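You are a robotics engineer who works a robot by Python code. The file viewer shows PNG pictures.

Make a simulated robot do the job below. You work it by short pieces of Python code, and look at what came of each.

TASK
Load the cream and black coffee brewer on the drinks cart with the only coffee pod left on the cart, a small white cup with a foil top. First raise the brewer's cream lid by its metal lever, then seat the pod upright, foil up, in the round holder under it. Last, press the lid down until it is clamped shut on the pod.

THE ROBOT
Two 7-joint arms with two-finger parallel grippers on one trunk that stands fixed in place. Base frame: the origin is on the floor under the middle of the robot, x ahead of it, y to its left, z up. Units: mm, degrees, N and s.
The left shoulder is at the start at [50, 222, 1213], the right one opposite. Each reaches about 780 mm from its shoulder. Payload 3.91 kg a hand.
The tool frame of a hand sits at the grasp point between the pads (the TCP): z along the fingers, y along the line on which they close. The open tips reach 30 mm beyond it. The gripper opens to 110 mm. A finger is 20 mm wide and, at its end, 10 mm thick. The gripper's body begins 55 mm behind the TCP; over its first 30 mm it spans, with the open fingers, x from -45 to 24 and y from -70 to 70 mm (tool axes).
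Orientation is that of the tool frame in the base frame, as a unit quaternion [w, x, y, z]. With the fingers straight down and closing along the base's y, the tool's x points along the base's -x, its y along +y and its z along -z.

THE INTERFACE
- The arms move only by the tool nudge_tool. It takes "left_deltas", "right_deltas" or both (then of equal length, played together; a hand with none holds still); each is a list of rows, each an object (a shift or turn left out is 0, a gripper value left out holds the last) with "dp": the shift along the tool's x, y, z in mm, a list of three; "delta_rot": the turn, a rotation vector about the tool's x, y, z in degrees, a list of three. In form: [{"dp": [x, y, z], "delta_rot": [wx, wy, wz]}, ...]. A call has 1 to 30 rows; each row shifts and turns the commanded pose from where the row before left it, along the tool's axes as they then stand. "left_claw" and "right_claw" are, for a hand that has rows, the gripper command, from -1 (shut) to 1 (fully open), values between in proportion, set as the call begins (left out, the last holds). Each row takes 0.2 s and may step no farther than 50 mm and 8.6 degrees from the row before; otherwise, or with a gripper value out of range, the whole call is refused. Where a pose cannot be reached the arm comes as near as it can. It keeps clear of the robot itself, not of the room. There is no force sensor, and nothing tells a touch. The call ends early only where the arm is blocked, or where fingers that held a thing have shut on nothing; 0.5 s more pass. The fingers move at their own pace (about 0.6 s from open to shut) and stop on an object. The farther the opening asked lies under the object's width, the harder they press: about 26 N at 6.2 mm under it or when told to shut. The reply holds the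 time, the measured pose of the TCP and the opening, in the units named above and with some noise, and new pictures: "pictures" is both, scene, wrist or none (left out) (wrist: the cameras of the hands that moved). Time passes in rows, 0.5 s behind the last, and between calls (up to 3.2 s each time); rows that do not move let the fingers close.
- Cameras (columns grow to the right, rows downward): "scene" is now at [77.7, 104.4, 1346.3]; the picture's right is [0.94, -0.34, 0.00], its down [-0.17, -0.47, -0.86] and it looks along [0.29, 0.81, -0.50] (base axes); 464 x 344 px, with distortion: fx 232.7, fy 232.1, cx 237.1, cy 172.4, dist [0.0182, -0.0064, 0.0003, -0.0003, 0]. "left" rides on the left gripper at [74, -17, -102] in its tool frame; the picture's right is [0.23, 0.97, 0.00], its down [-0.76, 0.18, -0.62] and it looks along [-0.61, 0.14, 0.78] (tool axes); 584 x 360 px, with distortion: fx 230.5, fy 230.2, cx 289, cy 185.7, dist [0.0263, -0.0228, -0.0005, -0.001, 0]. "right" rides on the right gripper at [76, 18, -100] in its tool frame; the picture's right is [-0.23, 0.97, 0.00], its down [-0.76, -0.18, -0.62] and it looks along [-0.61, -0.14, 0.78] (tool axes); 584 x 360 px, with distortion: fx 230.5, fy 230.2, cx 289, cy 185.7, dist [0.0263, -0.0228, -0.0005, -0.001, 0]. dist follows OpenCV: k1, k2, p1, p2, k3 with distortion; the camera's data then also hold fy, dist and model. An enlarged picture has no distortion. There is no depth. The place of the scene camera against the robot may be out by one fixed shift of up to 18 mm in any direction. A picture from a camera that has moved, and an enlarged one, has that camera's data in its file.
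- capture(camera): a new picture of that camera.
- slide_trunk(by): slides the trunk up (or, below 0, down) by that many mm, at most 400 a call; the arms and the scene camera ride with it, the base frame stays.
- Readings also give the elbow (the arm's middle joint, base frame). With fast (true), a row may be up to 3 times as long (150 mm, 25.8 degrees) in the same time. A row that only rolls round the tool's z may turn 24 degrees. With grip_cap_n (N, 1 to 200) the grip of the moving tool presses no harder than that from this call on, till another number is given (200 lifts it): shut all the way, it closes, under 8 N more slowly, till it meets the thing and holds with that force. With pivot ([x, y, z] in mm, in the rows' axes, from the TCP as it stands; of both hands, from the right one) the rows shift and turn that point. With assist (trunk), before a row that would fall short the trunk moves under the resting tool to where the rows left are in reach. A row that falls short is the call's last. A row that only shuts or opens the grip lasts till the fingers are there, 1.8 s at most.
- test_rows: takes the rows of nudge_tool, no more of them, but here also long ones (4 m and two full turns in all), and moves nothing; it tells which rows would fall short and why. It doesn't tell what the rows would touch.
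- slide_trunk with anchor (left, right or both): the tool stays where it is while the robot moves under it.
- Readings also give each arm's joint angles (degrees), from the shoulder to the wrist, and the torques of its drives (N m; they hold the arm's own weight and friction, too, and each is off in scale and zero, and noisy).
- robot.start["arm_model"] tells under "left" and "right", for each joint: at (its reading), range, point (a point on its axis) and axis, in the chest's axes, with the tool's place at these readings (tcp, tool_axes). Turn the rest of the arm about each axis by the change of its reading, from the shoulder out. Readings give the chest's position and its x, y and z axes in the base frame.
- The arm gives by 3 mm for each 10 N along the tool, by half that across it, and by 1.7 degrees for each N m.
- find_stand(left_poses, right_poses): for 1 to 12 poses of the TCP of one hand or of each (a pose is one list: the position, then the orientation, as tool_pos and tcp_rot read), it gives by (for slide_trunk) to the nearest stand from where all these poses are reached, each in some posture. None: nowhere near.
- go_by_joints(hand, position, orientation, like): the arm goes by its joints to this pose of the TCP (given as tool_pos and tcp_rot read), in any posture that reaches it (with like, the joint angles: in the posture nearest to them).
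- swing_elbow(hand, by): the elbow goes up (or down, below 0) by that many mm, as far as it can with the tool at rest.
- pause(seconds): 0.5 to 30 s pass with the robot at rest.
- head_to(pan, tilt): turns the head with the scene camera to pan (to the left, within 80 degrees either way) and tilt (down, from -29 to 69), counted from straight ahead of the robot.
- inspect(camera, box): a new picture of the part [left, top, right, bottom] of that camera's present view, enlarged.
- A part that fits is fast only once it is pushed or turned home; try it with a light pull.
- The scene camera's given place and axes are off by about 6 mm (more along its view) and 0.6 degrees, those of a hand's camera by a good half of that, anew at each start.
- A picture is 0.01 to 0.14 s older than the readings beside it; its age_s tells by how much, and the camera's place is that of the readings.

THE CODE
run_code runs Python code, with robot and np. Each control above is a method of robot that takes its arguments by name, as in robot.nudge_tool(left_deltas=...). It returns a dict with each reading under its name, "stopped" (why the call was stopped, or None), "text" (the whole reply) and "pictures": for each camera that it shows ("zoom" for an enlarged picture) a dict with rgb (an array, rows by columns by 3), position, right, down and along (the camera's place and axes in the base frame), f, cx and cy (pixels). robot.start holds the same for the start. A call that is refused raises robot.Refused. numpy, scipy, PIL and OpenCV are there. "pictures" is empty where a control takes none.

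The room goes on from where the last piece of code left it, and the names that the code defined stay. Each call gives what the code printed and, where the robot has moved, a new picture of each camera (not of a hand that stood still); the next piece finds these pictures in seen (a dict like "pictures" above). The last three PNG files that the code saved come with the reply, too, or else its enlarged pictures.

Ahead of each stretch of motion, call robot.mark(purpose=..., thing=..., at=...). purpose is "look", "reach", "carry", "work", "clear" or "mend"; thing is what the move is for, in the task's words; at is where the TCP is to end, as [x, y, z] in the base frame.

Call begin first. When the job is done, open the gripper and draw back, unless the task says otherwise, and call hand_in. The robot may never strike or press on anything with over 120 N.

Request:
begin()

```text
The code runs in /workdir/runs/start0.
clock: 0.0
left_tool_pos: [307.5, 432.5, 1383.4]
left_tcp_rot: [0.0, 0.0, 1.0, 0.0]
left_gripper_width: 110.1
left_joint angles: [138.8, -10.7, 81.5, 74.5, 44.2, 115.2, 101.6]
left_joint torques: [8.68, -2.48, -4.28, -3.44, -0.02, 0.02, 0.01]
left_elbow: [244.4, 188.5, 1438.0]
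right_tool_pos: [277.4, 31.7, 1382.1]
right_tcp_rot: [0.0, 0.001, 1.0, 0.001]
right_gripper_width: 109.9
right_joint angles: [140.6, 4.1, -79.4, 72.4, -42.0, 113.3, -96.1]
right_joint torques: [7.28, 3.55, 3.27, -3.5, 0.01, -0.05, 0.01]
right_elbow: [235.7, -225.6, 1444.5]
trunk travel left (down, up): [-455.0, 27.0]
chest position: [1.2, -1.1, 1213.0]
chest axes: [[1.0, 0.0, 0.0], [0.0, 1.0, 0.0], [0.0, 0.0, 1.0]]
head pan, tilt: [70.1, 30.2]
at 0 s; pictures: scene, right, left
```

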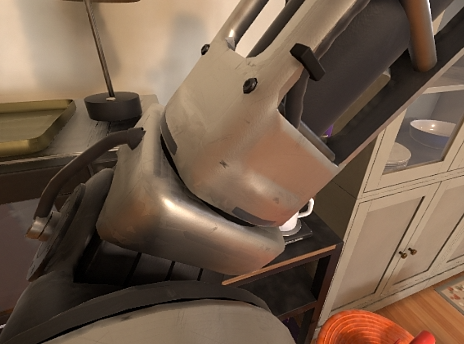

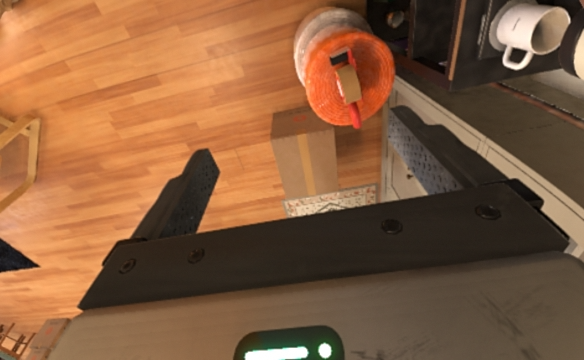

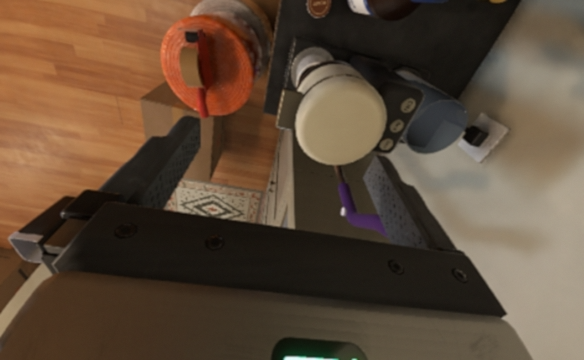

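```python
import json
s=robot.start
print(s.keys())
for k,v in s.items():
    if k not in('pictures','text'): print(k,v)
for c,p in s['pictures'].items():
    print(c,{k:(v if k!='rgb' else v.shape) for k,v in p.items()})
from PIL import Image
def save(p,name,sc=2):
    im=Image.fromarray(np.asarray(p['rgb']).astype(np.uint8))
    im=im.resize((int(im.width*sc),int(im.height*sc)),Image.LANCZOS); im.save(name)
save(s['pictures']['left'],'l.png');save(s['pictures']['right'],'r.png');save(s['pictures']['scene'],'s.png')
```

```text
dict_keys(['stopped', 'text', 'clock', 'left_tool_pos', 'left_tcp_rot', 'left_gripper_width', 'left_joint angles', 'left_joint torques', 'left_elbow', 'right_tool_pos', 'right_tcp_rot', 'right_gripper_width', 'right_joint angles', 'right_joint torques', 'right_elbow', 'trunk travel left (down, up)', 'chest position', 'chest axes', 'head pan, tilt', 'pictures', 'arm_model'])
stopped None
clock 0.0
left_tool_pos [307.5, 432.5, 1383.4]
left_tcp_rot [0.0, 0.0, 1.0, 0.0]
left_gripper_width 110.1
left_joint angles [138.8, -10.7, 81.5, 74.5, 44.2, 115.2, 101.6]
left_joint torques [8.68, -2.48, -4.28, -3.44, -0.02, 0.02, 0.01]
left_elbow [244.4, 188.5, 1438.0]
right_tool_pos [277.4, 31.7, 1382.1]
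right_tcp_rot [0.0, 0.001, 1.0, 0.001]
right_gripper_width 109.9
right_joint angles [140.6, 4.1, -79.4, 72.4, -42.0, 113.3, -96.1]
right_joint torques [7.28, 3.55, 3.27, -3.5, 0.01, -0.05, 0.01]
right_elbow [235.7, -225.6, 1444.5]
trunk travel left (down, up) [-455.0, 27.0]
chest position [1.2, -1.1, 1213.0]
chest axes [[1.0, 0.0, 0.0], [0.0, 1.0, 0.0], [0.0, 0.0, 1.0]]
head pan, tilt [70.1, 30.2]
arm_model {'left': {'at': [138.82, -10.7, 81.47, 74.47, 44.16, 115.16, 101.63], 'range': [[-66.0, 170.0], [-23.0, 147.0], [-147.0, 147.0], [2.0, 144.0], [-164.0, 164.0], [-115.0, 115.0], [-172.0, 172.0]], 'point': [[50.0, 157.8, 0.0], [50.0, 222.2, 0.0], [107.8, 205.7, 66.0], [242.7, 186.4, 224.8], [272.0, 259.3, 277.0], [307.6, 433.0, 360.2], [307.7, 433.0, 305.2]], 'axis': [[0.0, -1.0, 0.0], [-0.7526, 0.0, 0.6585], [-0.647, 0.1857, -0.7395], [-0.7624, -0.1457, 0.6305], [-0.1823, -0.8865, -0.4252], [-0.9795, 0.2014, -0.0001], [-0.0001, 0.0, 1.0]], 'slides': [False, False, False, False, False, False, False], 'tcp': [307.7, 433.0, 170.2], 'tool_axes': [[-1.0, -0.0001, -0.0001], [-0.0001, 1.0, 0.0], [0.0001, 0.0, -1.0]]}, 'right': {'at': [140.55, 4.08, -79.35, 72.36, -42.02, 113.25, -96.09], 'range': [[-66.0, 170.0], [-23.0, 147.0], [-147.0, 147.0], [2.0, 144.0], [-164.0, 164.0], [-115.0, 115.0], [-172.0, 172.0]], 'point': [[50.0, -157.8, 0.0], [50.0, -222.2, 0.0], [106.6, -228.6, 68.8], [236.6, -223.8, 232.7], [258.4, -147.0, 282.9], [277.7, 31.7, 360.6], [277.7, 31.8, 305.6]], 'axis': [[0.0, -1.0, 0.0], [0.7722, 0.0, -0.6354], [0.6338, -0.0712, 0.7703], [-0.7673, -0.1843, 0.6143], [0.0985, 0.9126, 0.3968], [-0.9942, 0.1074, -0.0003], [0.0005, 0.0022, -1.0]], 'slides': [False, False, False, False, False, False, False], 'tcp': [277.8, 32.1, 170.6], 'tool_axes': [[-1.0, 0.0014, -0.0005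], [0.0014, 1.0, 0.0022], [0.0005, 0.0022, -1.0]]}}
scene {'position': array([  77.7,  104.4, 1346.3]), 'right': array([ 0.9405, -0.3397,  0.    ]), 'down': array([-0.1706, -0.4724, -0.8647]), 'along': array([ 0.2937,  0.8133, -0.5023]), 'f': 232.7, 'cx': 237.1, 'cy': 172.4, 'fy': 232.1, 'dist': array([ 0.0182, -0.0064,  0.0003, -0.0003,  0.    ]), 'model': 'radial', 'age_s': 0.03, 'rgb': (344, 464, 3)}
right {'position': array([ 201.3,   50.6, 1483.6]), 'right': array([0.2286, 0.9735, 0.0014]), 'down': array([ 0.761 , -0.1797,  0.6235]), 'along': array([ 0.6072, -0.1414, -0.7819]), 'f': 230.5, 'cx': 289.0, 'cy': 185.7, 'fy': 230.2, 'dist': array([ 0.0263, -0.0228, -0.0005, -0.001 ,  0.    ]), 'model': 'radial', 'age_s': 0.046, 'rgb': (360, 584, 3)}
left {'position': array([ 233.6,  417. , 1485.4]), 'right': array([-2.262e-01,  9.741e-01,  4.000e-04]), 'down': array([0.7609, 0.1764, 0.6245]), 'along': array([ 0.6082,  0.1416, -0.7811]), 'f': 230.5, 'cx': 289.0, 'cy': 185.7, 'fy': 230.2, 'dist': array([ 0.0263, -0.0228, -0.0005, -0.001 ,  0.    ]), 'model': 'radial', 'age_s': 0.013, 'rgb': (360, 584, 3)}
at 0 s; pictures: l.png, r.png, s.png
```

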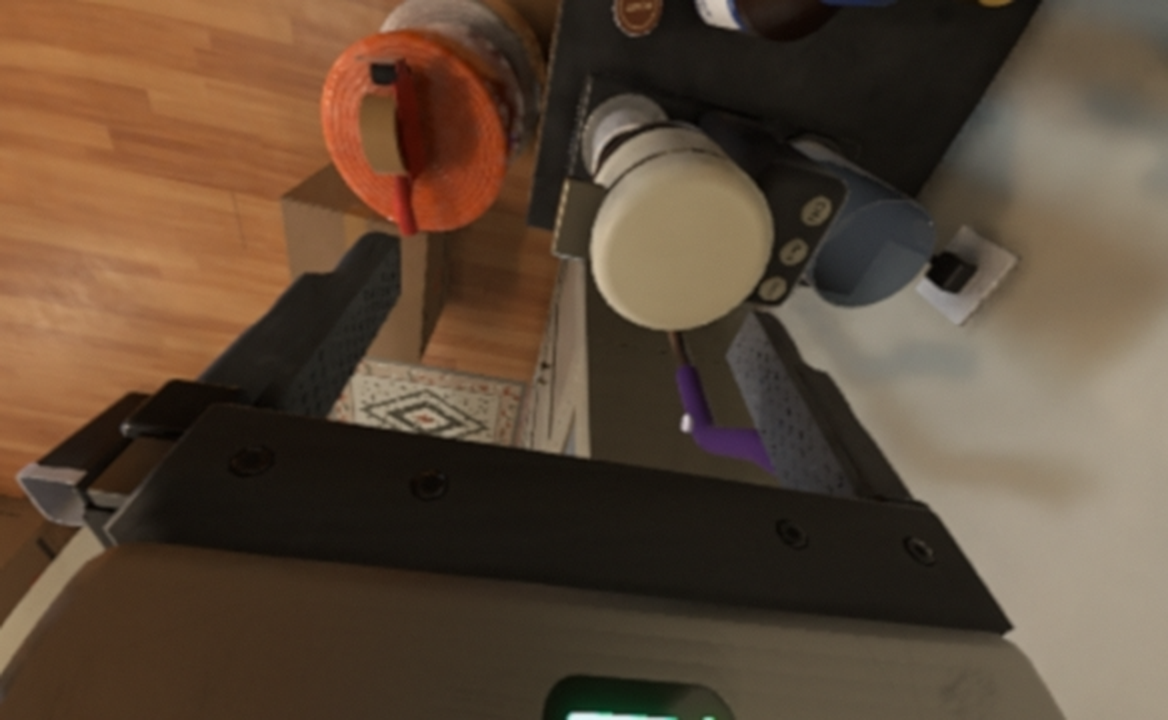

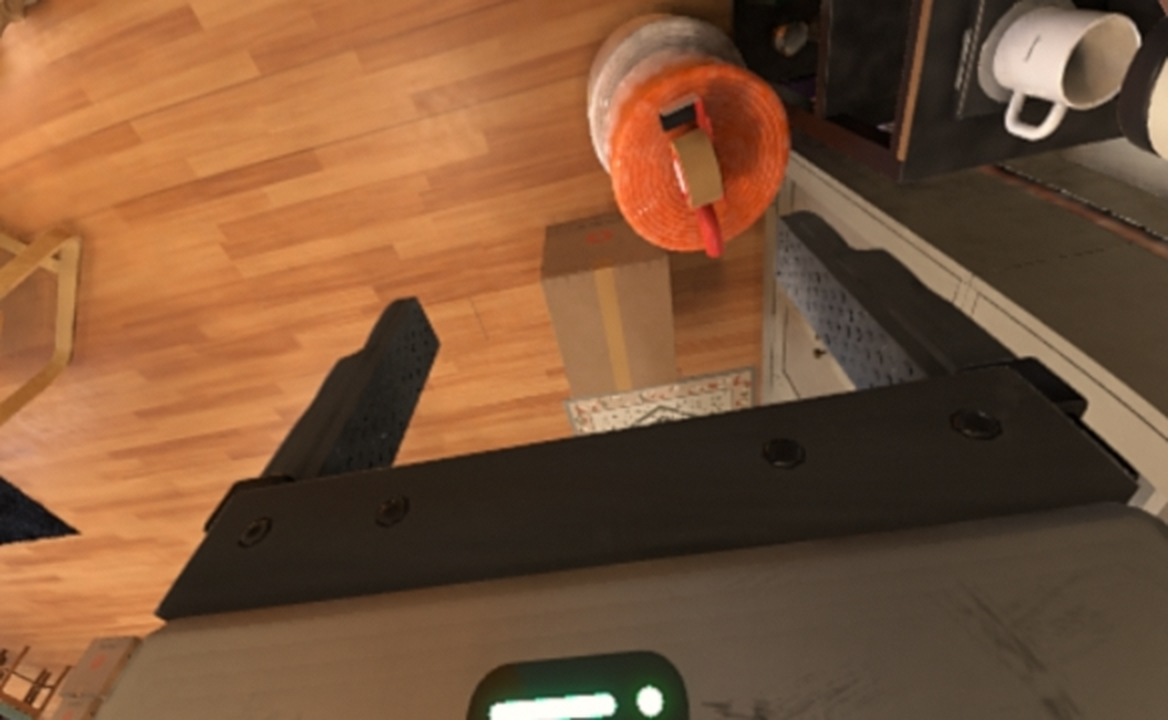

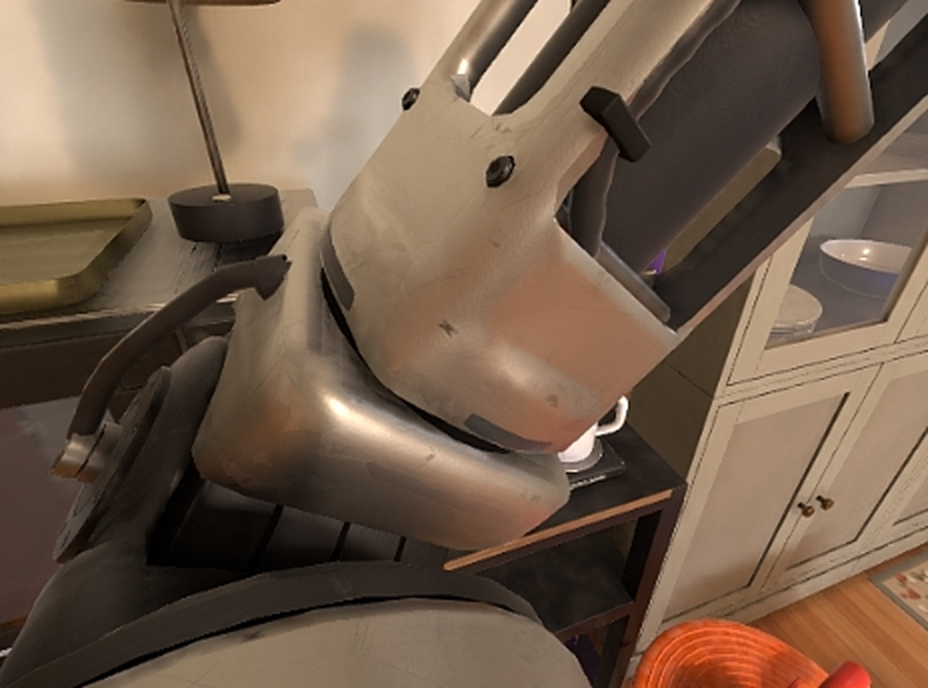

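```python
import cv2
from scipy.spatial.transform import Rotation as Rot
def ray(p,u,v):
    K=np.array([[p['f'],0,p['cx']],[0,p.get('fy',p['f']),p['cy']],[0,0,1]])
    d=p.get('dist',None)
    if d is None: xy=np.array([(u-K[0,2])/K[0,0],(v-K[1,2])/K[1,1]])
    else: xy=cv2.undistortPointsIter(np.array([[[u,v]]],float),K,np.array(d,float),None,None,(3,100,1e-9))[0,0]
    r=xy[0]*np.array(p['right'])+xy[1]*np.array(p['down'])+np.array(p['along'])
    return np.array(p['position'],float),r/np.linalg.norm(r)
def proj(p,X):
    X=np.atleast_2d(X).astype(float)-p['position']
    c=np.stack([X@p['right'],X@p['down'],X@p['along']],1)
    K=np.array([[p['f'],0,p['cx']],[0,p.get('fy',p['f']),p['cy']],[0,0,1]])
    d=p.get('dist',None); d=np.zeros(5) if d is None else np.array(d,float)
    return cv2.projectPoints(c,np.zeros(3),np.zeros(3),K,d)[0][:,0]
def atz(p,u,v,z):
    o,r=ray(p,u,v); return o+r*(z-o[2])/r[2]
def tri(*obs):
    A=np.zeros((3,3));b=np.zeros(3);R=[]
    for p,u,v in obs:
        o,r=ray(p,u,v);M=np.eye(3)-np.outer(r,r);A+=M;b+=M@o;R.append((o,M))
    X=np.linalg.solve(A,b);return X,[round(float(np.linalg.norm(M@(X-o))),1) for o,M in R]
np.set_printoptions(precision=1,suppress=True)
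L0=s['pictures']['left'];R0=s['pictures']['right'];S0=s['pictures']['scene']
zl=robot.inspect(camera='left',box=[250,0,490,180])['pictures']['zoom']
zr=robot.inspect(camera='right',box=[424,0,584,120])['pictures']['zoom']
zs=robot.inspect(camera='scene',box=[210,170,370,300])['pictures']['zoom']
for z in (zl,zr,zs): print({k:(v if k!='rgb' else v.shape) for k,v in z.items()})
```

```text
{'position': array([ 233.6,  417. , 1485.4]), 'right': array([-0.2,  1. ,  0. ]), 'down': array([0.8, 0.2, 0.6]), 'along': array([ 0.6,  0.1, -0.8]), 'f': 454.7, 'cx': 129.6, 'cy': 370.2, 'age_s': 0.013, 'rgb': (359, 584, 3)}
{'position': array([ 201.3,   50.6, 1483.6]), 'right': array([0.2, 1. , 0. ]), 'down': array([ 0.8, -0.2,  0.6]), 'along': array([ 0.6, -0.1, -0.8]), 'f': 551.8, 'cx': -279.7, 'cy': 515.6, 'age_s': 0.046, 'rgb': (359, 584, 3)}
{'position': array([  77.7,  104.4, 1346.3]), 'right': array([ 0.9, -0.3,  0. ]), 'down': array([-0.2, -0.5, -0.9]), 'along': array([ 0.3,  0.8, -0.5]), 'f': 624.7, 'cx': 90.7, 'cy': 6.4, 'age_s': 0.03, 'rgb': (348, 464, 3)}
at 0 s; pictures: 002_zoom.png, 003_zoom.png, 004_zoom.png
```

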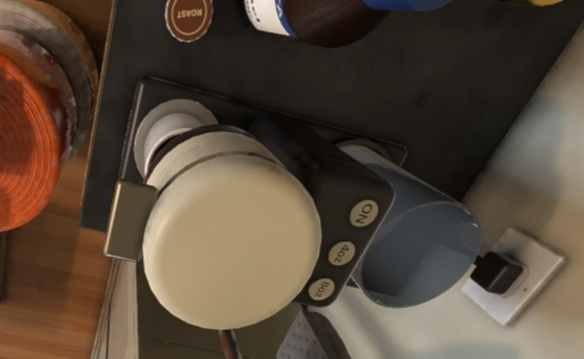

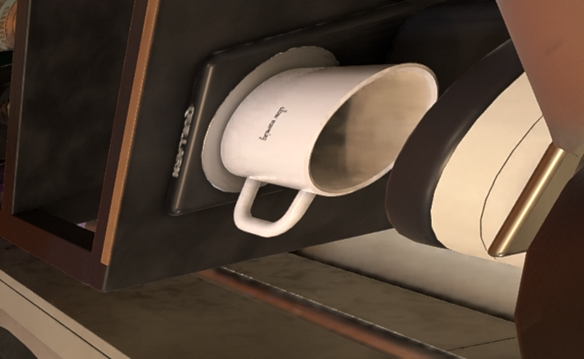

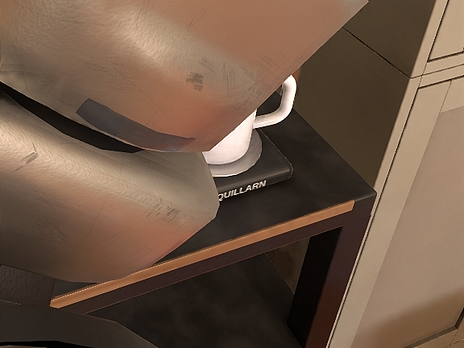

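```python
print('corner',tri((zl,82,228),(zr,104,292),(zs,375,195)))
print('lever+x',tri((zl,106,255),(zr,494,254)))
print('lever-x',tri((zl,119,181),(zr,555,147)))
print('base +x front',tri((zr,174,213),(zs,291,171)))
print('base -x front',tri((zr,208,54),(zl,142,79)))
a=robot.inspect(camera='left',box=[270,30,400,170])['pictures']['zoom']
b=robot.inspect(camera='left',box=[280,0,380,60])['pictures']['zoom']
c=robot.inspect(camera='right',box=[524,0,584,100])['pictures']['zoom']
save(a,'a.png');save(b,'b.png');save(c,'c.png')
zl2,zl3,zr2=a,b,c
```

```text
corner (array([469.8, 405.6, 893. ]), [3.2, 8.2, 5.3])
lever+x (array([ 371.2,  432.7, 1171.3]), [4.7, 4.7])
lever-x (array([ 320.5,  430.9, 1170.7]), [2.7, 2.7])
base +x front (array([384.4, 423.1, 938.8]), [4.1, 4.1])
base -x front (array([285.4, 445. , 892.9]), [5.7, 5.7])
at 0 s; pictures: a.png, b.png, c.png
```

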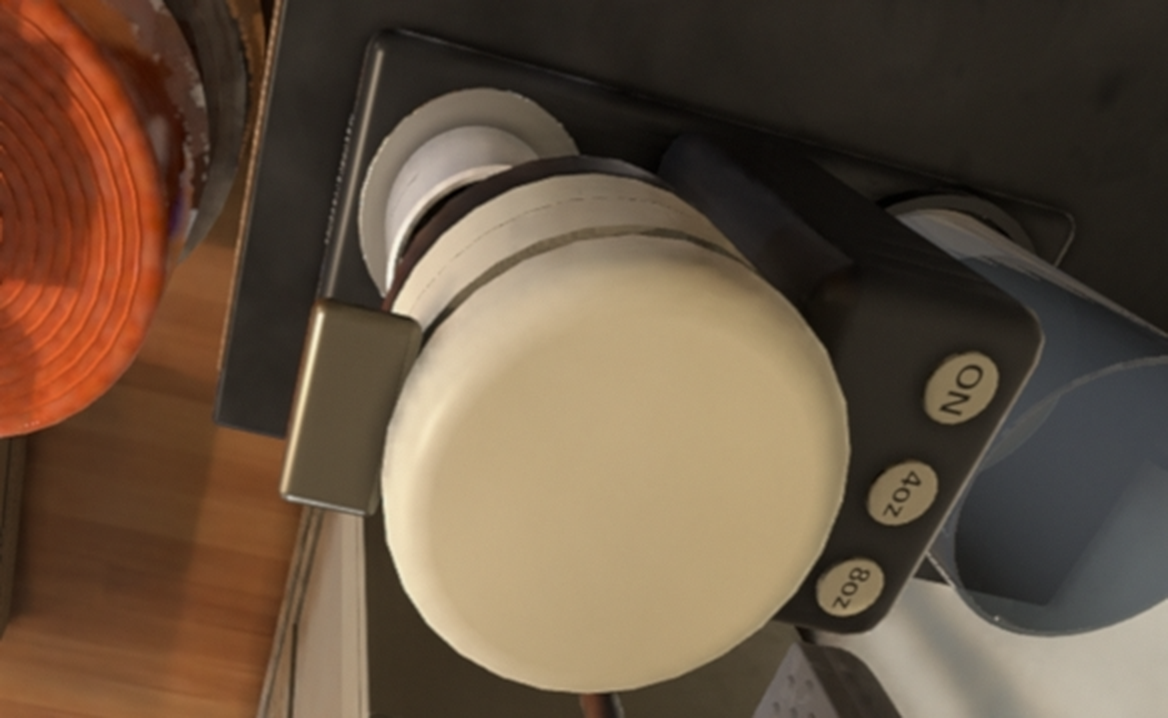

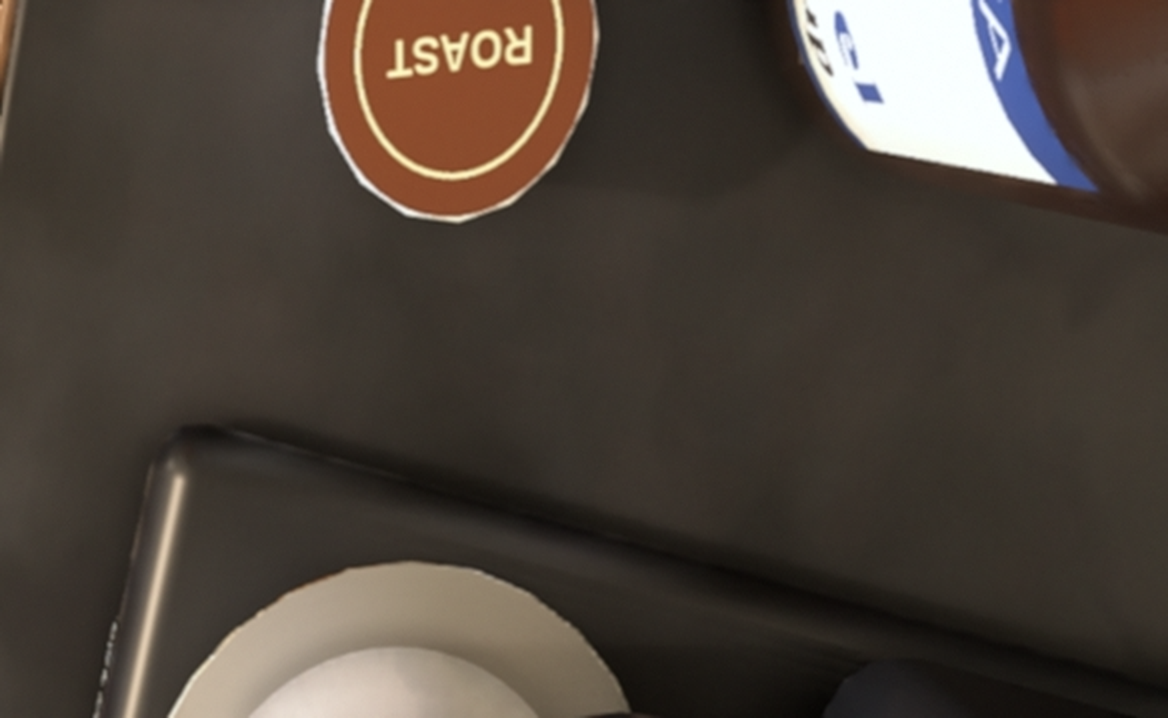

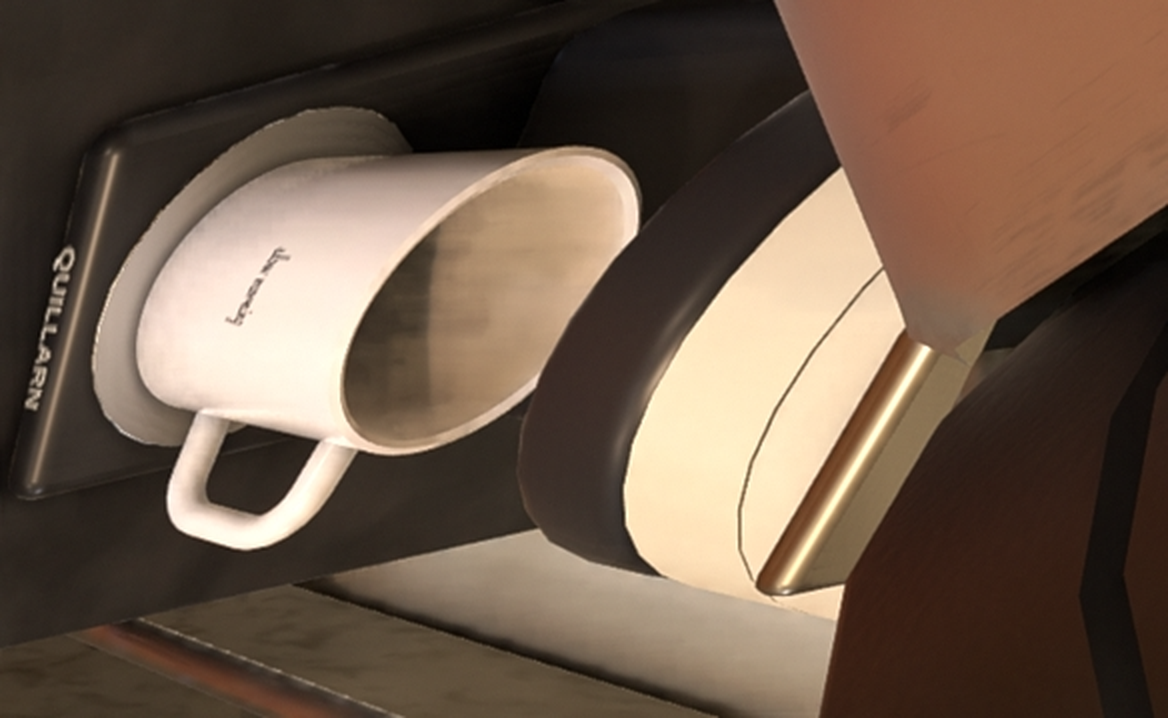

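```python
robot.mark(purpose='look',thing='coffee brewer and coffee pod',at=[307.5,432.5,1383.4])
r=robot.head_to(pan=36,tilt=33)
S1=r['pictures']['scene'];print({k:(v if k!='rgb' else v.shape) for k,v in S1.items()})
save(S1,'s.png',2.5)
```

```text
{'position': array([ 113.5,   81.7, 1342.9]), 'right': array([ 0.7, -0.7,  0. ]), 'down': array([-0.4, -0.4, -0.8]), 'along': array([ 0.6,  0.6, -0.5]), 'f': 232.7, 'cx': 237.1, 'cy': 172.4, 'fy': 232.1, 'dist': array([ 0., -0.,  0., -0.,  0.]), 'model': 'radial', 'age_s': 0.019, 'rgb': (344, 464, 3)}
at 1 s; pictures: scene, s.png
```

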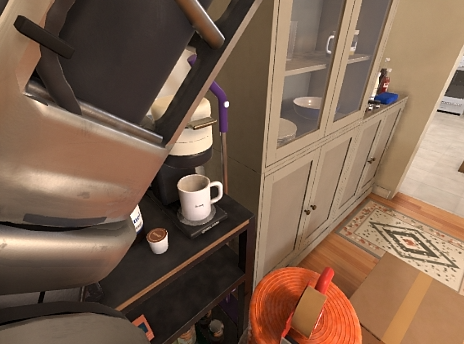

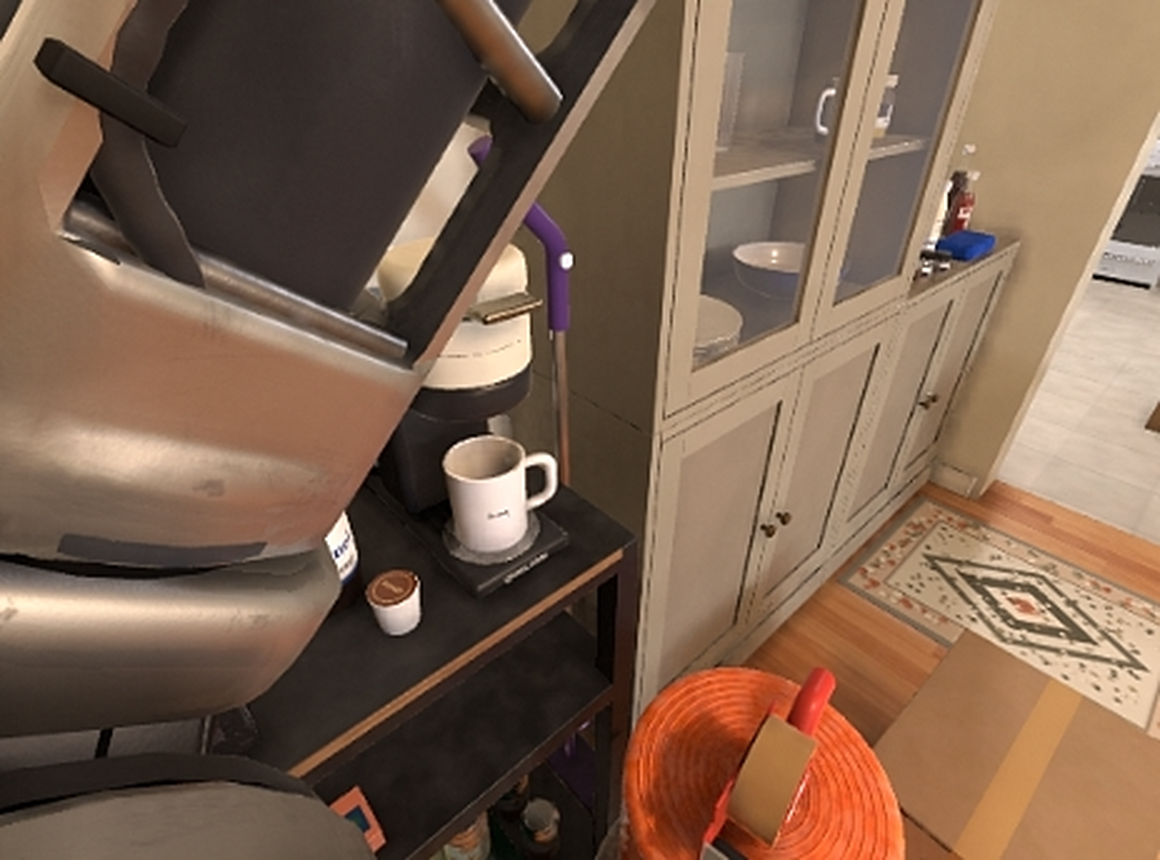

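```python
s1a=robot.inspect(camera='scene',box=[150,90,250,170])['pictures']['zoom']
s1b=robot.inspect(camera='scene',box=[120,205,200,265])['pictures']['zoom']
s1c=robot.inspect(camera='scene',box=[150,160,270,250])['pictures']['zoom']
save(s1a,'a.png');save(s1b,'b.png');save(s1c,'c.png')
```

```text
at 1 s; pictures: a.png, b.png, c.png
```

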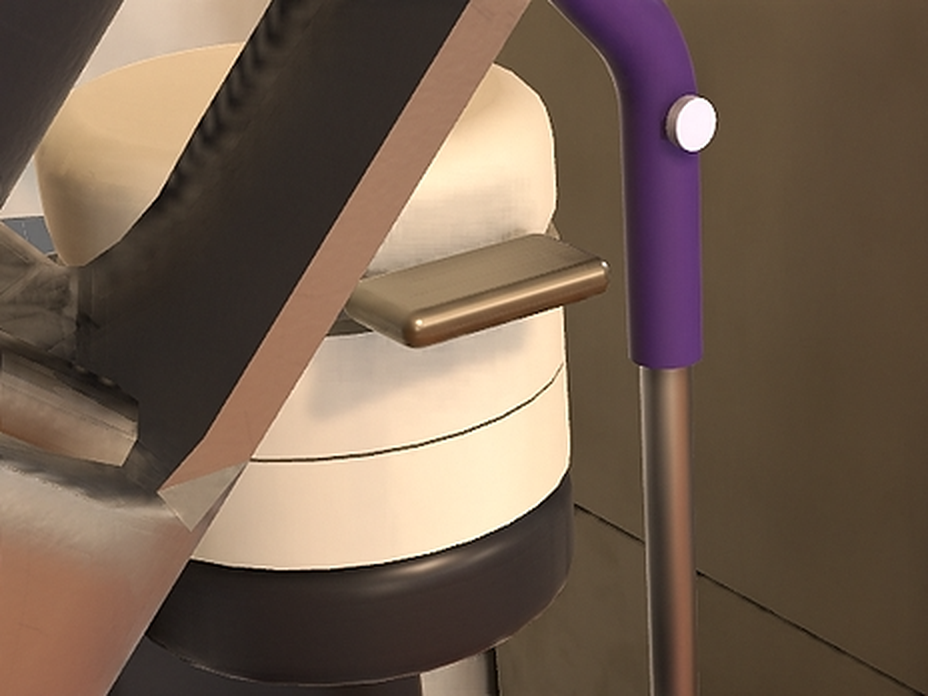

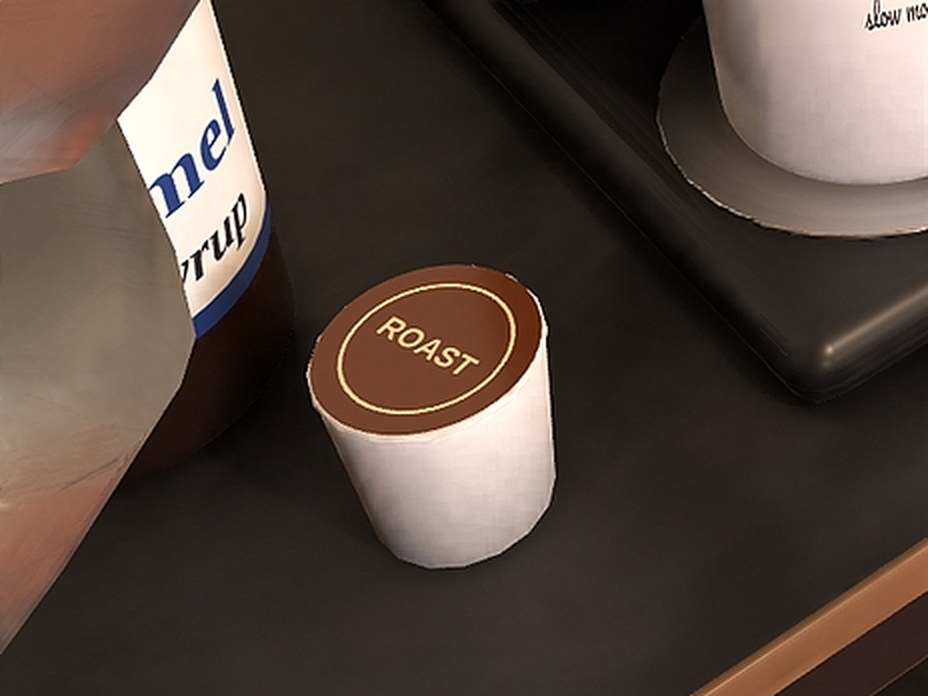

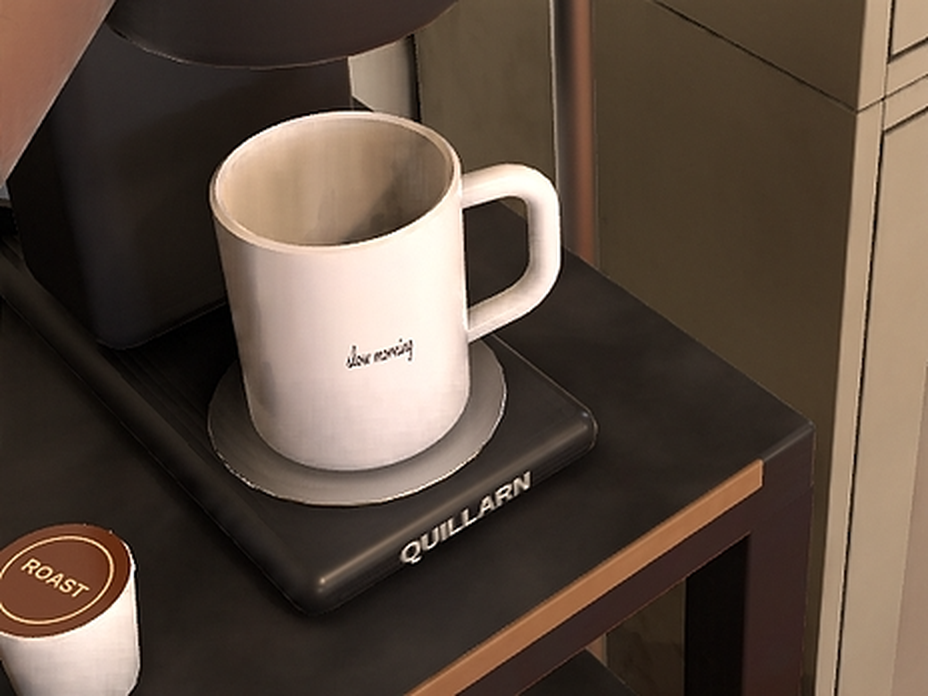

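```python
def T(*obs): return tri(*[(p,u/2,v/2) for p,u,v in obs])
print('lever+x front',T((zl2,287,494),(zr2,781,588),(s1a,604,266)), T((zl2,287,494),(zr2,781,588)),T((zl2,287,494),(s1a,604,266)))
print('lever-x front',T((zl2,322,304),(s1a,416,322)))
print('pod',T((zl3,460,50),(s1b,427,347)))
print('base -x front',T((zl2,379,47),(zr2,110,150),(s1c,322,580)))
print('base +x front',T((zr2,36,487),(s1c,588,418)))
print('corner',T((zl2,218,424),(zr,208,584),(s1c,812,425)))
for z in (1165,1171):
  print([atz(zl2,u/2,v/2,z) for u,v in [(318,297),(281,497),(421,318),(376,516)]])
for z in (1195,1205):
  P=np.array([atz(zl2,u/2,v/2,z) for u,v in [(384,480),(425,605),(510,675),(600,692),(700,670),(800,580),(848,440),(815,330)]])
  A=np.c_[2*P[:,:2],np.ones(len(P))];c=np.linalg.lstsq(A,(P[:,:2]**2).sum(1),rcond=None)[0];print(z,c[:2],np.sqrt(c[2]+c[0]**2+c[1]**2))
print('base side',[atz(zl2,u/2,v/2,910) for u,v in [(395,30),(1065,208),(379,47),(325,290)]])
print('buttons',[atz(zl2,u/2,v/2,1150) for u,v in [(961,387),(902,493),(850,587)]])
```

```text
lever+x front (array([ 367.7,  428.3, 1185.2]), [4.0, 9.4, 7.5]) (array([ 370.1,  432.8, 1172.9]), [4.1, 4.1]) (array([ 369.8,  430.5, 1190.2]), [3.0, 3.0])
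lever-x front (array([ 320.3,  429.3, 1190.5]), [2.8, 2.8])
pod (array([225.6, 471.9, 952. ]), [0.2, 0.2])
base -x front (array([290.5, 441.1, 918.5]), [3.5, 10.5, 7.6])
base +x front (array([371.9, 403.3, 969. ]), [3.0, 3.0])
corner (array([466.9, 402.2, 901.6]), [3.3, 9.6, 7.1])
[array([ 323.5,  430.3, 1165. ]), array([ 379.4,  431.6, 1165. ]), array([ 322.5,  457.5, 1165. ]), array([ 379. ,  459.5, 1165. ])]
[array([ 321.8,  430.1, 1171. ]), array([ 376.7,  431.3, 1171. ]), array([ 320.9,  456.8, 1171. ]), array([ 376.2,  458.7, 1171. ])]
1195 [346.9 515.1] 59.16009418136278
1205 [343.  511.7] 57.1229008555586
base side [array([286. , 449.4, 910. ]), array([283.3, 755. , 910. ]), array([293.2, 444.5, 910. ]), array([391.2, 443.4, 910. ])]
buttons [array([ 310.4,  612.9, 1150. ]), array([ 343. ,  612.9, 1150. ]), array([ 375.4,  612.9, 1150. ])]
at 1 s; pictures: none, as the robot has not moved
```

```python
AM=s['arm_model']['left']
def fk(q,chest=np.array([1.2,-1.1,1213.0]),am=AM):
    R=np.eye(3);t=np.zeros(3);pts=[]
    for i in range(7):
        p=np.array(am['point'][i]);a=np.array(am['axis'][i]);a=a/np.linalg.norm(a)
        pts.append(R@p+t+chest)
        Ri=Rot.from_rotvec(a*np.radians(q[i]-am['at'][i])).as_matrix()
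        t=t+R@(p-Ri@p);R=R@Ri
    return R@np.array(am['tcp'])+t+chest,R@np.array(am['tool_axes']).T,np.array(pts)
def q2R(q): return Rot.from_quat([q[1],q[2],q[3],q[0]]).as_matrix()
def R2q(R):
    q=Rot.from_matrix(R).as_quat();return [float(q[3]),float(q[0]),float(q[1]),float(q[2])]
Rd=q2R([0,0,1,0])
def Rx(a): return Rot.from_euler('x',a,degrees=True).as_matrix()
def Ry(a): return Rot.from_euler('y',a,degrees=True).as_matrix()
def Rz(a): return Rot.from_euler('z',a,degrees=True).as_matrix()
cmd=[np.array(s['left_tool_pos'],float),q2R(s['left_tcp_rot'])]
def rows_of(poses,start=None):
    p,R=start if start is not None else cmd
    rows=[]
    for p2,R2 in poses:
        rows.append({'dp':[float(x) for x in R.T@(np.array(p2)-p)],'delta_rot':[float(x) for x in Rot.from_matrix(R.T@R2).as_rotvec(degrees=True)]})
        p,R=np.array(p2,float),R2
    return rows
def seg(a,b,step=40,ang=8,n=None):
    rv=Rot.from_matrix(a[1].T@b[1]).as_rotvec()
    if n is None: n=int(max(1,np.ceil(np.linalg.norm(np.array(b[0])-a[0])/step),np.ceil(np.degrees(np.linalg.norm(rv))/ang)))
    return [(np.array(a[0])+(np.array(b[0])-a[0])*k/n,a[1]@Rot.from_rotvec(rv*k/n).as_matrix()) for k in range(1,n+1)]
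def bez(ctrl,Ra,Rb,n):
    from math import comb
    ctrl=np.array(ctrl,float);m=len(ctrl)-1
    rv=Rot.from_matrix(Ra.T@Rb).as_rotvec()
    return [(sum(comb(m,i)*(1-k/n)**(m-i)*(k/n)**i*ctrl[i] for i in range(m+1)),Ra@Rot.from_rotvec(rv*k/n).as_matrix()) for k in range(1,n+1)]
Rh=Rx(90)@Rd
print(Rh)
path=bez([cmd[0],[335,350,1290],[346,355,1180]],cmd[1],Rh,12)
path+=seg(path[-1],(np.array([346,418,1178.]),Rh))
H=np.array([346,580,1150.])
path+=[(H+Rx(-a)@(np.array([346,418,1178.])-H),Rx(-a)@Rh) for a in np.arange(8,100,8)]
t=robot.test_rows(left_deltas=rows_of(path));print(t['text']);print(t.keys())
```

```text
[[-1.  0.  0.]
 [ 0.  0.  1.]
 [ 0.  1. -0.]]
left hand would fall short: row 2, 3, 4, 5, 6, 7, 8, 9, 10, 11, 12, 13, 14, 19, 20, 21, 22, 23, 24, 25, 26 (row 2: the arm would meet the robot's body; short by 20.0 mm and 8.0 degrees; no clear posture reaches the last pose from here; it does with the tool turned by [11.0, -11.0, 1.0] degrees about the base axes; with assist the robot looks for a place from which the rows are in reach)
dict_keys(['stopped', 'text', 'left hand would fall short', 'pictures'])
at 1 s; pictures: scene
```

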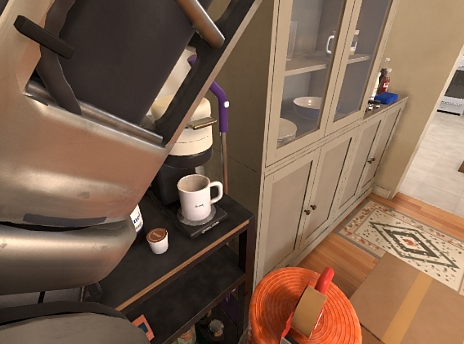

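```python
from scipy.optimize import least_squares
lo=np.array(AM['range'])[:,0];hi=np.array(AM['range'])[:,1]
def ik(p,R,q0,dz=0,elbow=None,w=0.02):
    ch=np.array([1.2,-1.1,1213.0+dz])
    def f(q):
        a,B,pts=fk(q,ch)
        e=[a-p,3*Rot.from_matrix(R.T@B).as_rotvec(degrees=True)]
        e.append(w*(q-q0) if elbow is None else w*(pts[3]-elbow))
        return np.concatenate(e)
    r=least_squares(f,np.clip(q0,lo+.01,hi-.01),bounds=(lo,hi),max_nfev=60)
    return r.x,np.linalg.norm(r.fun[:6]),fk(r.x,ch)[2]
rng=np.random.default_rng(0)
def fam(p,R,dz=0,n=25):
    out=[]
    for i in range(n):
        q,e,pts=ik(np.array(p,float),R,rng.uniform(lo,hi),dz,w=0.003)
        if e<1 and all(np.abs(q-o[0]).max()>20 for o in out): out.append((q,pts[3]))
    out.sort(key=lambda o:(o[0][5]>0,o[0][0]))
    for q,e in out: print('   ',np.round(q),np.round(e))
for name,p,R in [('lever',[346,418,1178],Rh),('open',[346,600,1320],Rd),('pod',[226,472,950],Rd),('holder',[346,515,1170],Rd)]:
    print(name);fam(p,R)
```

```text
lever
    [  23.   21.  -10.  127.  -79. -110.  -56.] [178. 322. 963.]
    [  25.  -23.   15.  127. -101.  -65.  -56.] [184. 110. 970.]
    [ 24.  24. -12. 127. 103. 114. 125.] [179. 340. 971.]
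open
    [ -19.  139.  -13.   40.  147. -105.  -39.] [ 141.  419. 1417.]
    [ 128.   24.   74.   40. -114. -115.  -74.] [ 256.  358. 1381.]
    [-20. 128.  21.  40. -64. 114. 149.] [ 133.  452. 1383.]
    [-19. 140. -16.  40. -31. 105. 140.] [ 143.  415. 1420.]
    [129.  23.  77.  40.  63. 114. 107.] [ 254.  357. 1385.]
    [146.  25. 116.  40.  21. 103. 120.] [ 203.  363. 1427.]
pod
    [-56.  58.  54. 123.  72. -95.   6.] [ -62.  481. 1121.]
    [ -29.   44.   46.  123.   58. -115.   -4.] [ -38.  437. 1028.]
    [ -6. 130. -48. 123. 114. -28.   2.] [  83.  458. 1391.]
    [ 19. 119. -59. 123.  98. -46.  10.] [  18.  489. 1339.]
    [  51.   -5.   79.  123.  -58. -115. -106.] [ 285.  213. 1028.]
    [  86.  114. -103.  123.   82.  -75.   10.] [ -51.  501. 1215.]
    [ 149.   32.  133.  123. -164.  -14.  -70.] [ 190.  391. 1415.]
    [170.  48. 133. 123. 119. -25.  -2.] [  98.  451. 1398.]
    [-22. 141. -46. 123. -31.  16. 153.] [ 147.  421. 1413.]
    [-15. 135. -46. 123. -53.  21. 172.] [ 115.  440. 1405.]
    [  74.  113.  -95.  123.  -95.   70. -169.] [ -44.  503. 1238.]
    [ 86.  -5. 103. 123. 101.  81.  61.] [ 348.  215. 1187.]
    [109.   4. 118. 123.  88.  56.  58.] [ 334.  258. 1302.]
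    [153.  36. 134. 123.  -9.  14. 133.] [ 169.  406. 1415.]
    [158.  39. 134. 123. -32.  16. 154.] [ 147.  421. 1413.]
holder
    [ -1. 134. -18.  90. 135. -76. -12.] [  72.  440. 1414.]
    [   2.  102.   14.   90.  103. -105.    3.] [  69.  511. 1280.]
    [ 120.   -2.   93.   90. -120.  -88.  -86.] [ 311.  228. 1360.]
    [ 141.    3.  116.   90. -144.  -71.  -71.] [ 246.  255. 1436.]
    [ 159.   84. -136.   90.   96. -113.    5.] [  80.  516. 1248.]
    [ -0. 132. -17.  90. -46.  77. 169.] [  70.  445. 1410.]
    [ 95.   2.  67.  90.  85. 113.  86.] [ 346.  250. 1246.]
at 1 s; pictures: none, as the robot has not moved
```

```python
q0=np.array(s['left_joint angles'])
pre=np.array([346,360,1182.])
q1,e,pts=ik(pre,Rh,np.array([25,0,0,127,90,88,124.]));print(q1,e,pts[3])
def handpts(p,R,w=110):
    P=[[sx*10,sy*(w/2+10),30] for sx in(-1,1) for sy in(-1,1)]+[[x,y,z] for x in(-45,24) for y in(-70,70) for z in(-55,-85)]+[[94,-17,-90]]
    return p+np.array(P)@R.T
for k in np.linspace(0,1,11):
    q=q0+(q1-q0)*k;p,R,pts=fk(q);hp=handpts(p,R)
    print(round(k,1),p,np.round(R[:,2],2).tolist(),'elbow',pts[3],'wrist',pts[5],'min',hp.min(0),'max',hp.max(0))
print('cabinet edge',tri((S0,362,192),(S1,262,174)))
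print('basket top',tri((L0,203,114),(R0,357,125),(S1,329,270)))
print('purple knob',tri((L0,343,212),(S1,226,104)))
```

```text
[ 22.1  -5.5  -8.2 126.2  80.7  93.3 121.1] 0.0019089152326690533 [180.6 189.9 946.1]
0.0 [ 309.1  431.7 1382.9] [0.0, -0.0, -1.0] elbow [ 244.   185.3 1437.7] wrist [ 309.   432.  1572.9] min [ 215.   361.8 1352.8] max [ 354.1  501.9 1472.9]
0.1 [ 308.3  449.6 1345.6] [-0.1, 0.06, -0.99] elbow [ 283.8  187.3 1396.6] wrist [ 326.7  437.4 1534.3] min [ 227.8  371.1 1309.8] max [ 372.7  522.9 1441.6]
0.2 [ 302.6  462.7 1316.9] [-0.2, 0.16, -0.97] elbow [ 315.   188.8 1348.4] wrist [ 339.9  432.8 1500.8] min [ 238.   376.3 1272.6] max [ 382.8  534.3 1417.3]
0.3 [ 296.   470.6 1296.4] [-0.29, 0.27, -0.92] elbow [ 336.3  190.  1294.8] wrist [ 351.9  418.6 1470.4] min [ 247.2  377.3 1243.1] max [ 387.6  538.1 1404. ]
0.4 [ 291.7  472.9 1282.8] [-0.38, 0.41, -0.83] elbow [ 346.8  190.7 1237.9] wrist [ 364.3  395.6 1440.5] min [ 244.7  371.6 1221.2] max [ 390.5  537.7 1394.2]
0.5 [ 292.   469.3 1273.3] [-0.45, 0.55, -0.71] elbow [ 346.   191.  1179.5] wrist [ 376.7  365.2 1407.8] min [ 244.9  354.1 1205.8] max [ 393.7  530.  1383.9]
0.6 [ 297.9  459.5 1264.6] [-0.47, 0.69, -0.56] elbow [ 333.7  191.1 1122.2] wrist [ 387.2  329.1 1370.1] min [ 254.1  336.1 1193.7] max [ 397.9  514.8 1370.8]
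0.7 [ 308.8  443.4 1253.4] [-0.44, 0.81, -0.39] elbow [ 310.  191. 1068.] wrist [ 392.3  289.3 1326.7] min [ 270.9  318.2 1181.3] max [ 402.3  492.5 1353.6]
0.8 [ 322.7  421.2 1236.7] [-0.35, 0.91, -0.22] elbow [ 275.8  190.7 1019.2] wrist [ 388.7  248.  1278.6] min [ 269.8  301.2 1166.1] max [ 404.9  463.6 1327.2]
0.9 [ 336.4  393.2 1213. ] [-0.2, 0.98, -0.08] elbow [232.2 190.3 977.9] wrist [ 373.7  207.5 1229. ] min [ 263.4  285.1 1145.3] max [ 402.2  429.1 1292.4]
1.0 [ 346.  360. 1182.] [0.0, 1.0, 0.0] elbow [180.6 189.9 946.1] wrist [ 345.9  170.  1182. ] min [ 252.  270. 1112.] max [ 391.  390. 1252.]
cabinet edge (array([ 489. ,  410.8, 1037.7]), [8.0, 8.0])
basket top (array([573.7, 208.8, 758.9]), [3.8, 12.6, 10.0])
purple knob (array([ 532.3,  596.5, 1157.7]), [1.9, 1.9])
at 1 s; pictures: none, as the robot has not moved
```

```python
def clr_lid(hp):
    d=np.maximum(np.linalg.norm(hp[:,:2]-[346,513],axis=1)-62,0);dz=np.maximum(hp[:,2]-1220,0)
    a=np.hypot(d,dz).min()
    b=np.linalg.norm(np.maximum(np.abs(hp-[346,444,1180])-[30,16,12],0),axis=1).min()
    return round(min(a,b))
for pre,pit in [([346,365,1250],75),([346,350,1225],80)]:
    pre=np.array(pre,float);Rp=Rx(pit)@Rd
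    q1,e,pts=ik(pre,Rp,np.array([40,0,5,122,85,100,115.]));print(q1,e,pts[3])
    for k in np.linspace(0,1,11):
        q=q0+(q1-q0)*k;p,R,pts=fk(q);hp=handpts(p,R)
        print(round(k,1),p,'elbow',pts[3],'wrist',pts[5],'clr',clr_lid(hp))
```

```text
[ 45.1  -8.8  -3.5 124.1  83.5 102.7 100.9] 0.0030453277729677215 [ 273.5  174.3 1019.8]
0.0 [ 309.1  431.7 1382.9] elbow [ 244.   185.3 1437.7] wrist [ 309.   432.  1572.9] clr 133
0.1 [ 306.3  444.4 1355.3] elbow [ 276.2  185.6 1405.6] wrist [ 316.8  435.3 1544.8] clr 108
0.2 [ 301.4  453.4 1334.1] elbow [ 303.   185.5 1368.7] wrist [ 322.2  429.8 1521.4] clr 93
0.3 [ 296.6  458.3 1318.8] elbow [ 324.   185.1 1328. ] wrist [ 327.6  415.9 1501.4] clr 69
0.4 [ 293.7  459.1 1308.5] elbow [ 338.4  184.2 1284.3] wrist [ 334.2  394.2 1482.4] clr 50
0.5 [ 294.1  455.4 1301.5] elbow [ 345.9  183.1 1238.6] wrist [ 342.3  365.9 1462. ] clr 38
0.6 [ 298.6  447.1 1296. ] elbow [ 346.1  181.6 1192. ] wrist [ 350.7  332.4 1438.2] clr 31
0.7 [ 307.2  433.9 1289.8] elbow [ 338.8  180.  1145.7] wrist [ 357.7  295.3 1409.7] clr 30
0.8 [ 319.1  415.7 1281.1] elbow [ 324.1  178.2 1100.7] wrist [ 360.6  256.6 1376.2] clr 24
0.9 [ 332.7  392.7 1268.2] elbow [ 302.2  176.3 1058.3] wrist [ 357.3  218.  1338.7] clr 30
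1.0 [ 346.  365. 1250.] elbow [ 273.5  174.3 1019.8] wrist [ 345.9  181.5 1299.2] clr 51
[ 36.7  -7.9  -8.3 125.5  81.7 101.6 107.4] 0.002137743430215821 [242.8 177.1 988.7]
0.0 [ 309.1  431.7 1382.9] elbow [ 244.   185.3 1437.7] wrist [ 309.   432.  1572.9] clr 133
0.1 [ 305.9  445.6 1352.8] elbow [ 278.9  186.  1402.4] wrist [ 319.3  435.5 1542.1] clr 106
0.2 [ 300.1  455.  1330. ] elbow [ 307.5  186.3 1361.5] wrist [ 327.   429.2 1516.3] clr 87
0.3 [ 294.5  459.7 1313.9] elbow [ 328.8  186.1 1316.3] wrist [ 334.6  413.7 1493.8] clr 61
0.4 [ 291.5  459.4 1303.1] elbow [ 342.2  185.6 1267.8] wrist [ 343.7  389.7 1471.9] clr 42
0.5 [ 292.5  454.  1295.4] elbow [ 347.2  184.6 1217.3] wrist [ 354.1  358.6 1447.7] clr 30
0.6 [ 298.1  443.4 1288.5] elbow [ 343.4  183.5 1166.5] wrist [ 364.   322.  1418.9] clr 27
0.7 [ 308.1  427.6 1279.8] elbow [ 330.7  182.  1116.6] wrist [ 370.9  282.  1384.5] clr 18
0.8 [ 320.9  406.5 1267.2] elbow [ 309.4  180.4 1069.4] wrist [ 371.8  240.7 1344.7] clr 17
0.9 [ 334.5  380.5 1249.2] elbow [ 279.8  178.8 1026.2] wrist [ 364.   200.3 1301.6] clr 34
1.0 [ 346.  350. 1225.] elbow [242.8 177.1 988.7] wrist [ 345.9  162.9 1258. ] clr 61
at 1 s; pictures: none, as the robot has not moved
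```

```python
pre=np.array([346,365,1285.]);Rp=Rx(72)@Rd
q1,e,pts=ik(pre,Rp,np.array([45,-5,0,122,85,102,100.]));print(q1,e,pts[3])
print([clr_lid(handpts(*fk(q0+(q1-q0)*k)[:2])) for k in np.linspace(0,1,11)])
def show(r):
    for k in ('stopped','clock','left_tool_pos','left_tcp_rot','left_gripper_width','left_joint angles','left_joint torques','left_elbow','chest position'): print(k,r.get(k))
robot.mark(purpose='reach',thing="metal lever of the brewer's lid",at=[346,418,1180])
try:
    r=robot.go_by_joints(hand='left',position=pre.tolist(),orientation=R2q(Rp),like=[float(x) for x in q1]);print(r['text'])
    cmd=[pre,Rp]
except robot.Refused as ex: print('refused',ex)
```

```text
[ 54.5  -9.2  -2.1 120.7  82.6 105.1  95.1] 0.0019565172905463917 [ 301.8  172.9 1058.6]
[133, 113, 101, 82, 66, 55, 49, 46, 49, 50, 59]
refused it found no way there; nothing moved
at 1 s; pictures: scene
```

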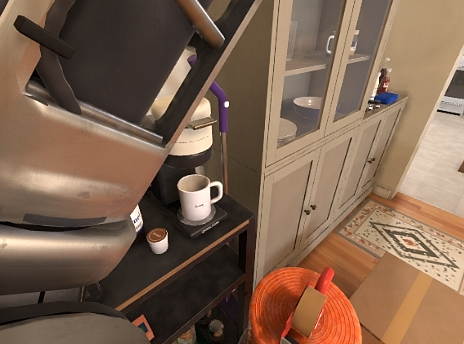

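```python
cmdR=[np.array(s['right_tool_pos'],float),q2R(s['right_tcp_rot'])]
path=bez([cmd[0],[335,370,1290],[346,365,1180]],cmd[1],Rh,12)
pr=seg(cmdR,(cmdR[0]+[0,-160,-40],cmdR[1]),n=4);pr+=[pr[-1]]*(len(path)-len(pr))
print(robot.test_rows(left_deltas=rows_of(path),right_deltas=rows_of(pr,cmdR))['text'])
print(robot.test_rows(left_deltas=rows_of(path))['text'])
print(robot.test_rows(left_deltas=rows_of(seg(cmd,(pre,Rp))))['text'])
print(robot.test_rows(left_deltas=rows_of(seg(cmd,(cmd[0]+[0,0,-120],Rd))))['text'])
for p,R in [([346,418,1178],Rh),([346,365,1178],Rh),(pre,Rp),([346,600,1310],Rx(20)@Rd),([226,472,950],Rd),([226,472,950],Rx(30)@Rz(-90)@Rd),([346,505,1180],Rx(30)@Rz(-90)@Rd)]:
    print(p,robot.find_stand(left_poses=[[float(x) for x in p]+R2q(R)])['text'])
```

```text
left hand would fall short: row 2, 3, 4, 5, 6, 7, 8, 9, 10, 11, 12 (row 2: the arm would meet the robot's body; short by 14.0 mm and 6.0 degrees; another posture of the arm reaches the last pose; with assist the robot looks for a place from which the rows are in reach)
left hand would fall short: row 2, 3, 4, 5, 6, 7, 8, 9, 10, 11, 12 (row 2: the arm would meet the robot's body; short by 18.0 mm and 7.0 degrees; another posture of the arm reaches the last pose; with assist the robot looks for a place from which the rows are in reach)
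left hand would fall short: row 2, 3, 4, 5, 6, 7, 8, 9 (row 2: the arm would meet the robot's body; short by 12.0 mm and 7.0 degrees; another posture of the arm reaches the last pose; with assist the robot looks for a place from which the rows are in reach)
every row is in reach
[346, 418, 1178] by: 0.0
[346, 365, 1178] by: 0.0
[ 346.  365. 1285.] by: 0.0
[346, 600, 1310] by: 0.0
[226, 472, 950] by: 0.0
[226, 472, 950] by: 0.0
[346, 505, 1180] by: 0.0
at 1 s; pictures: scene
```

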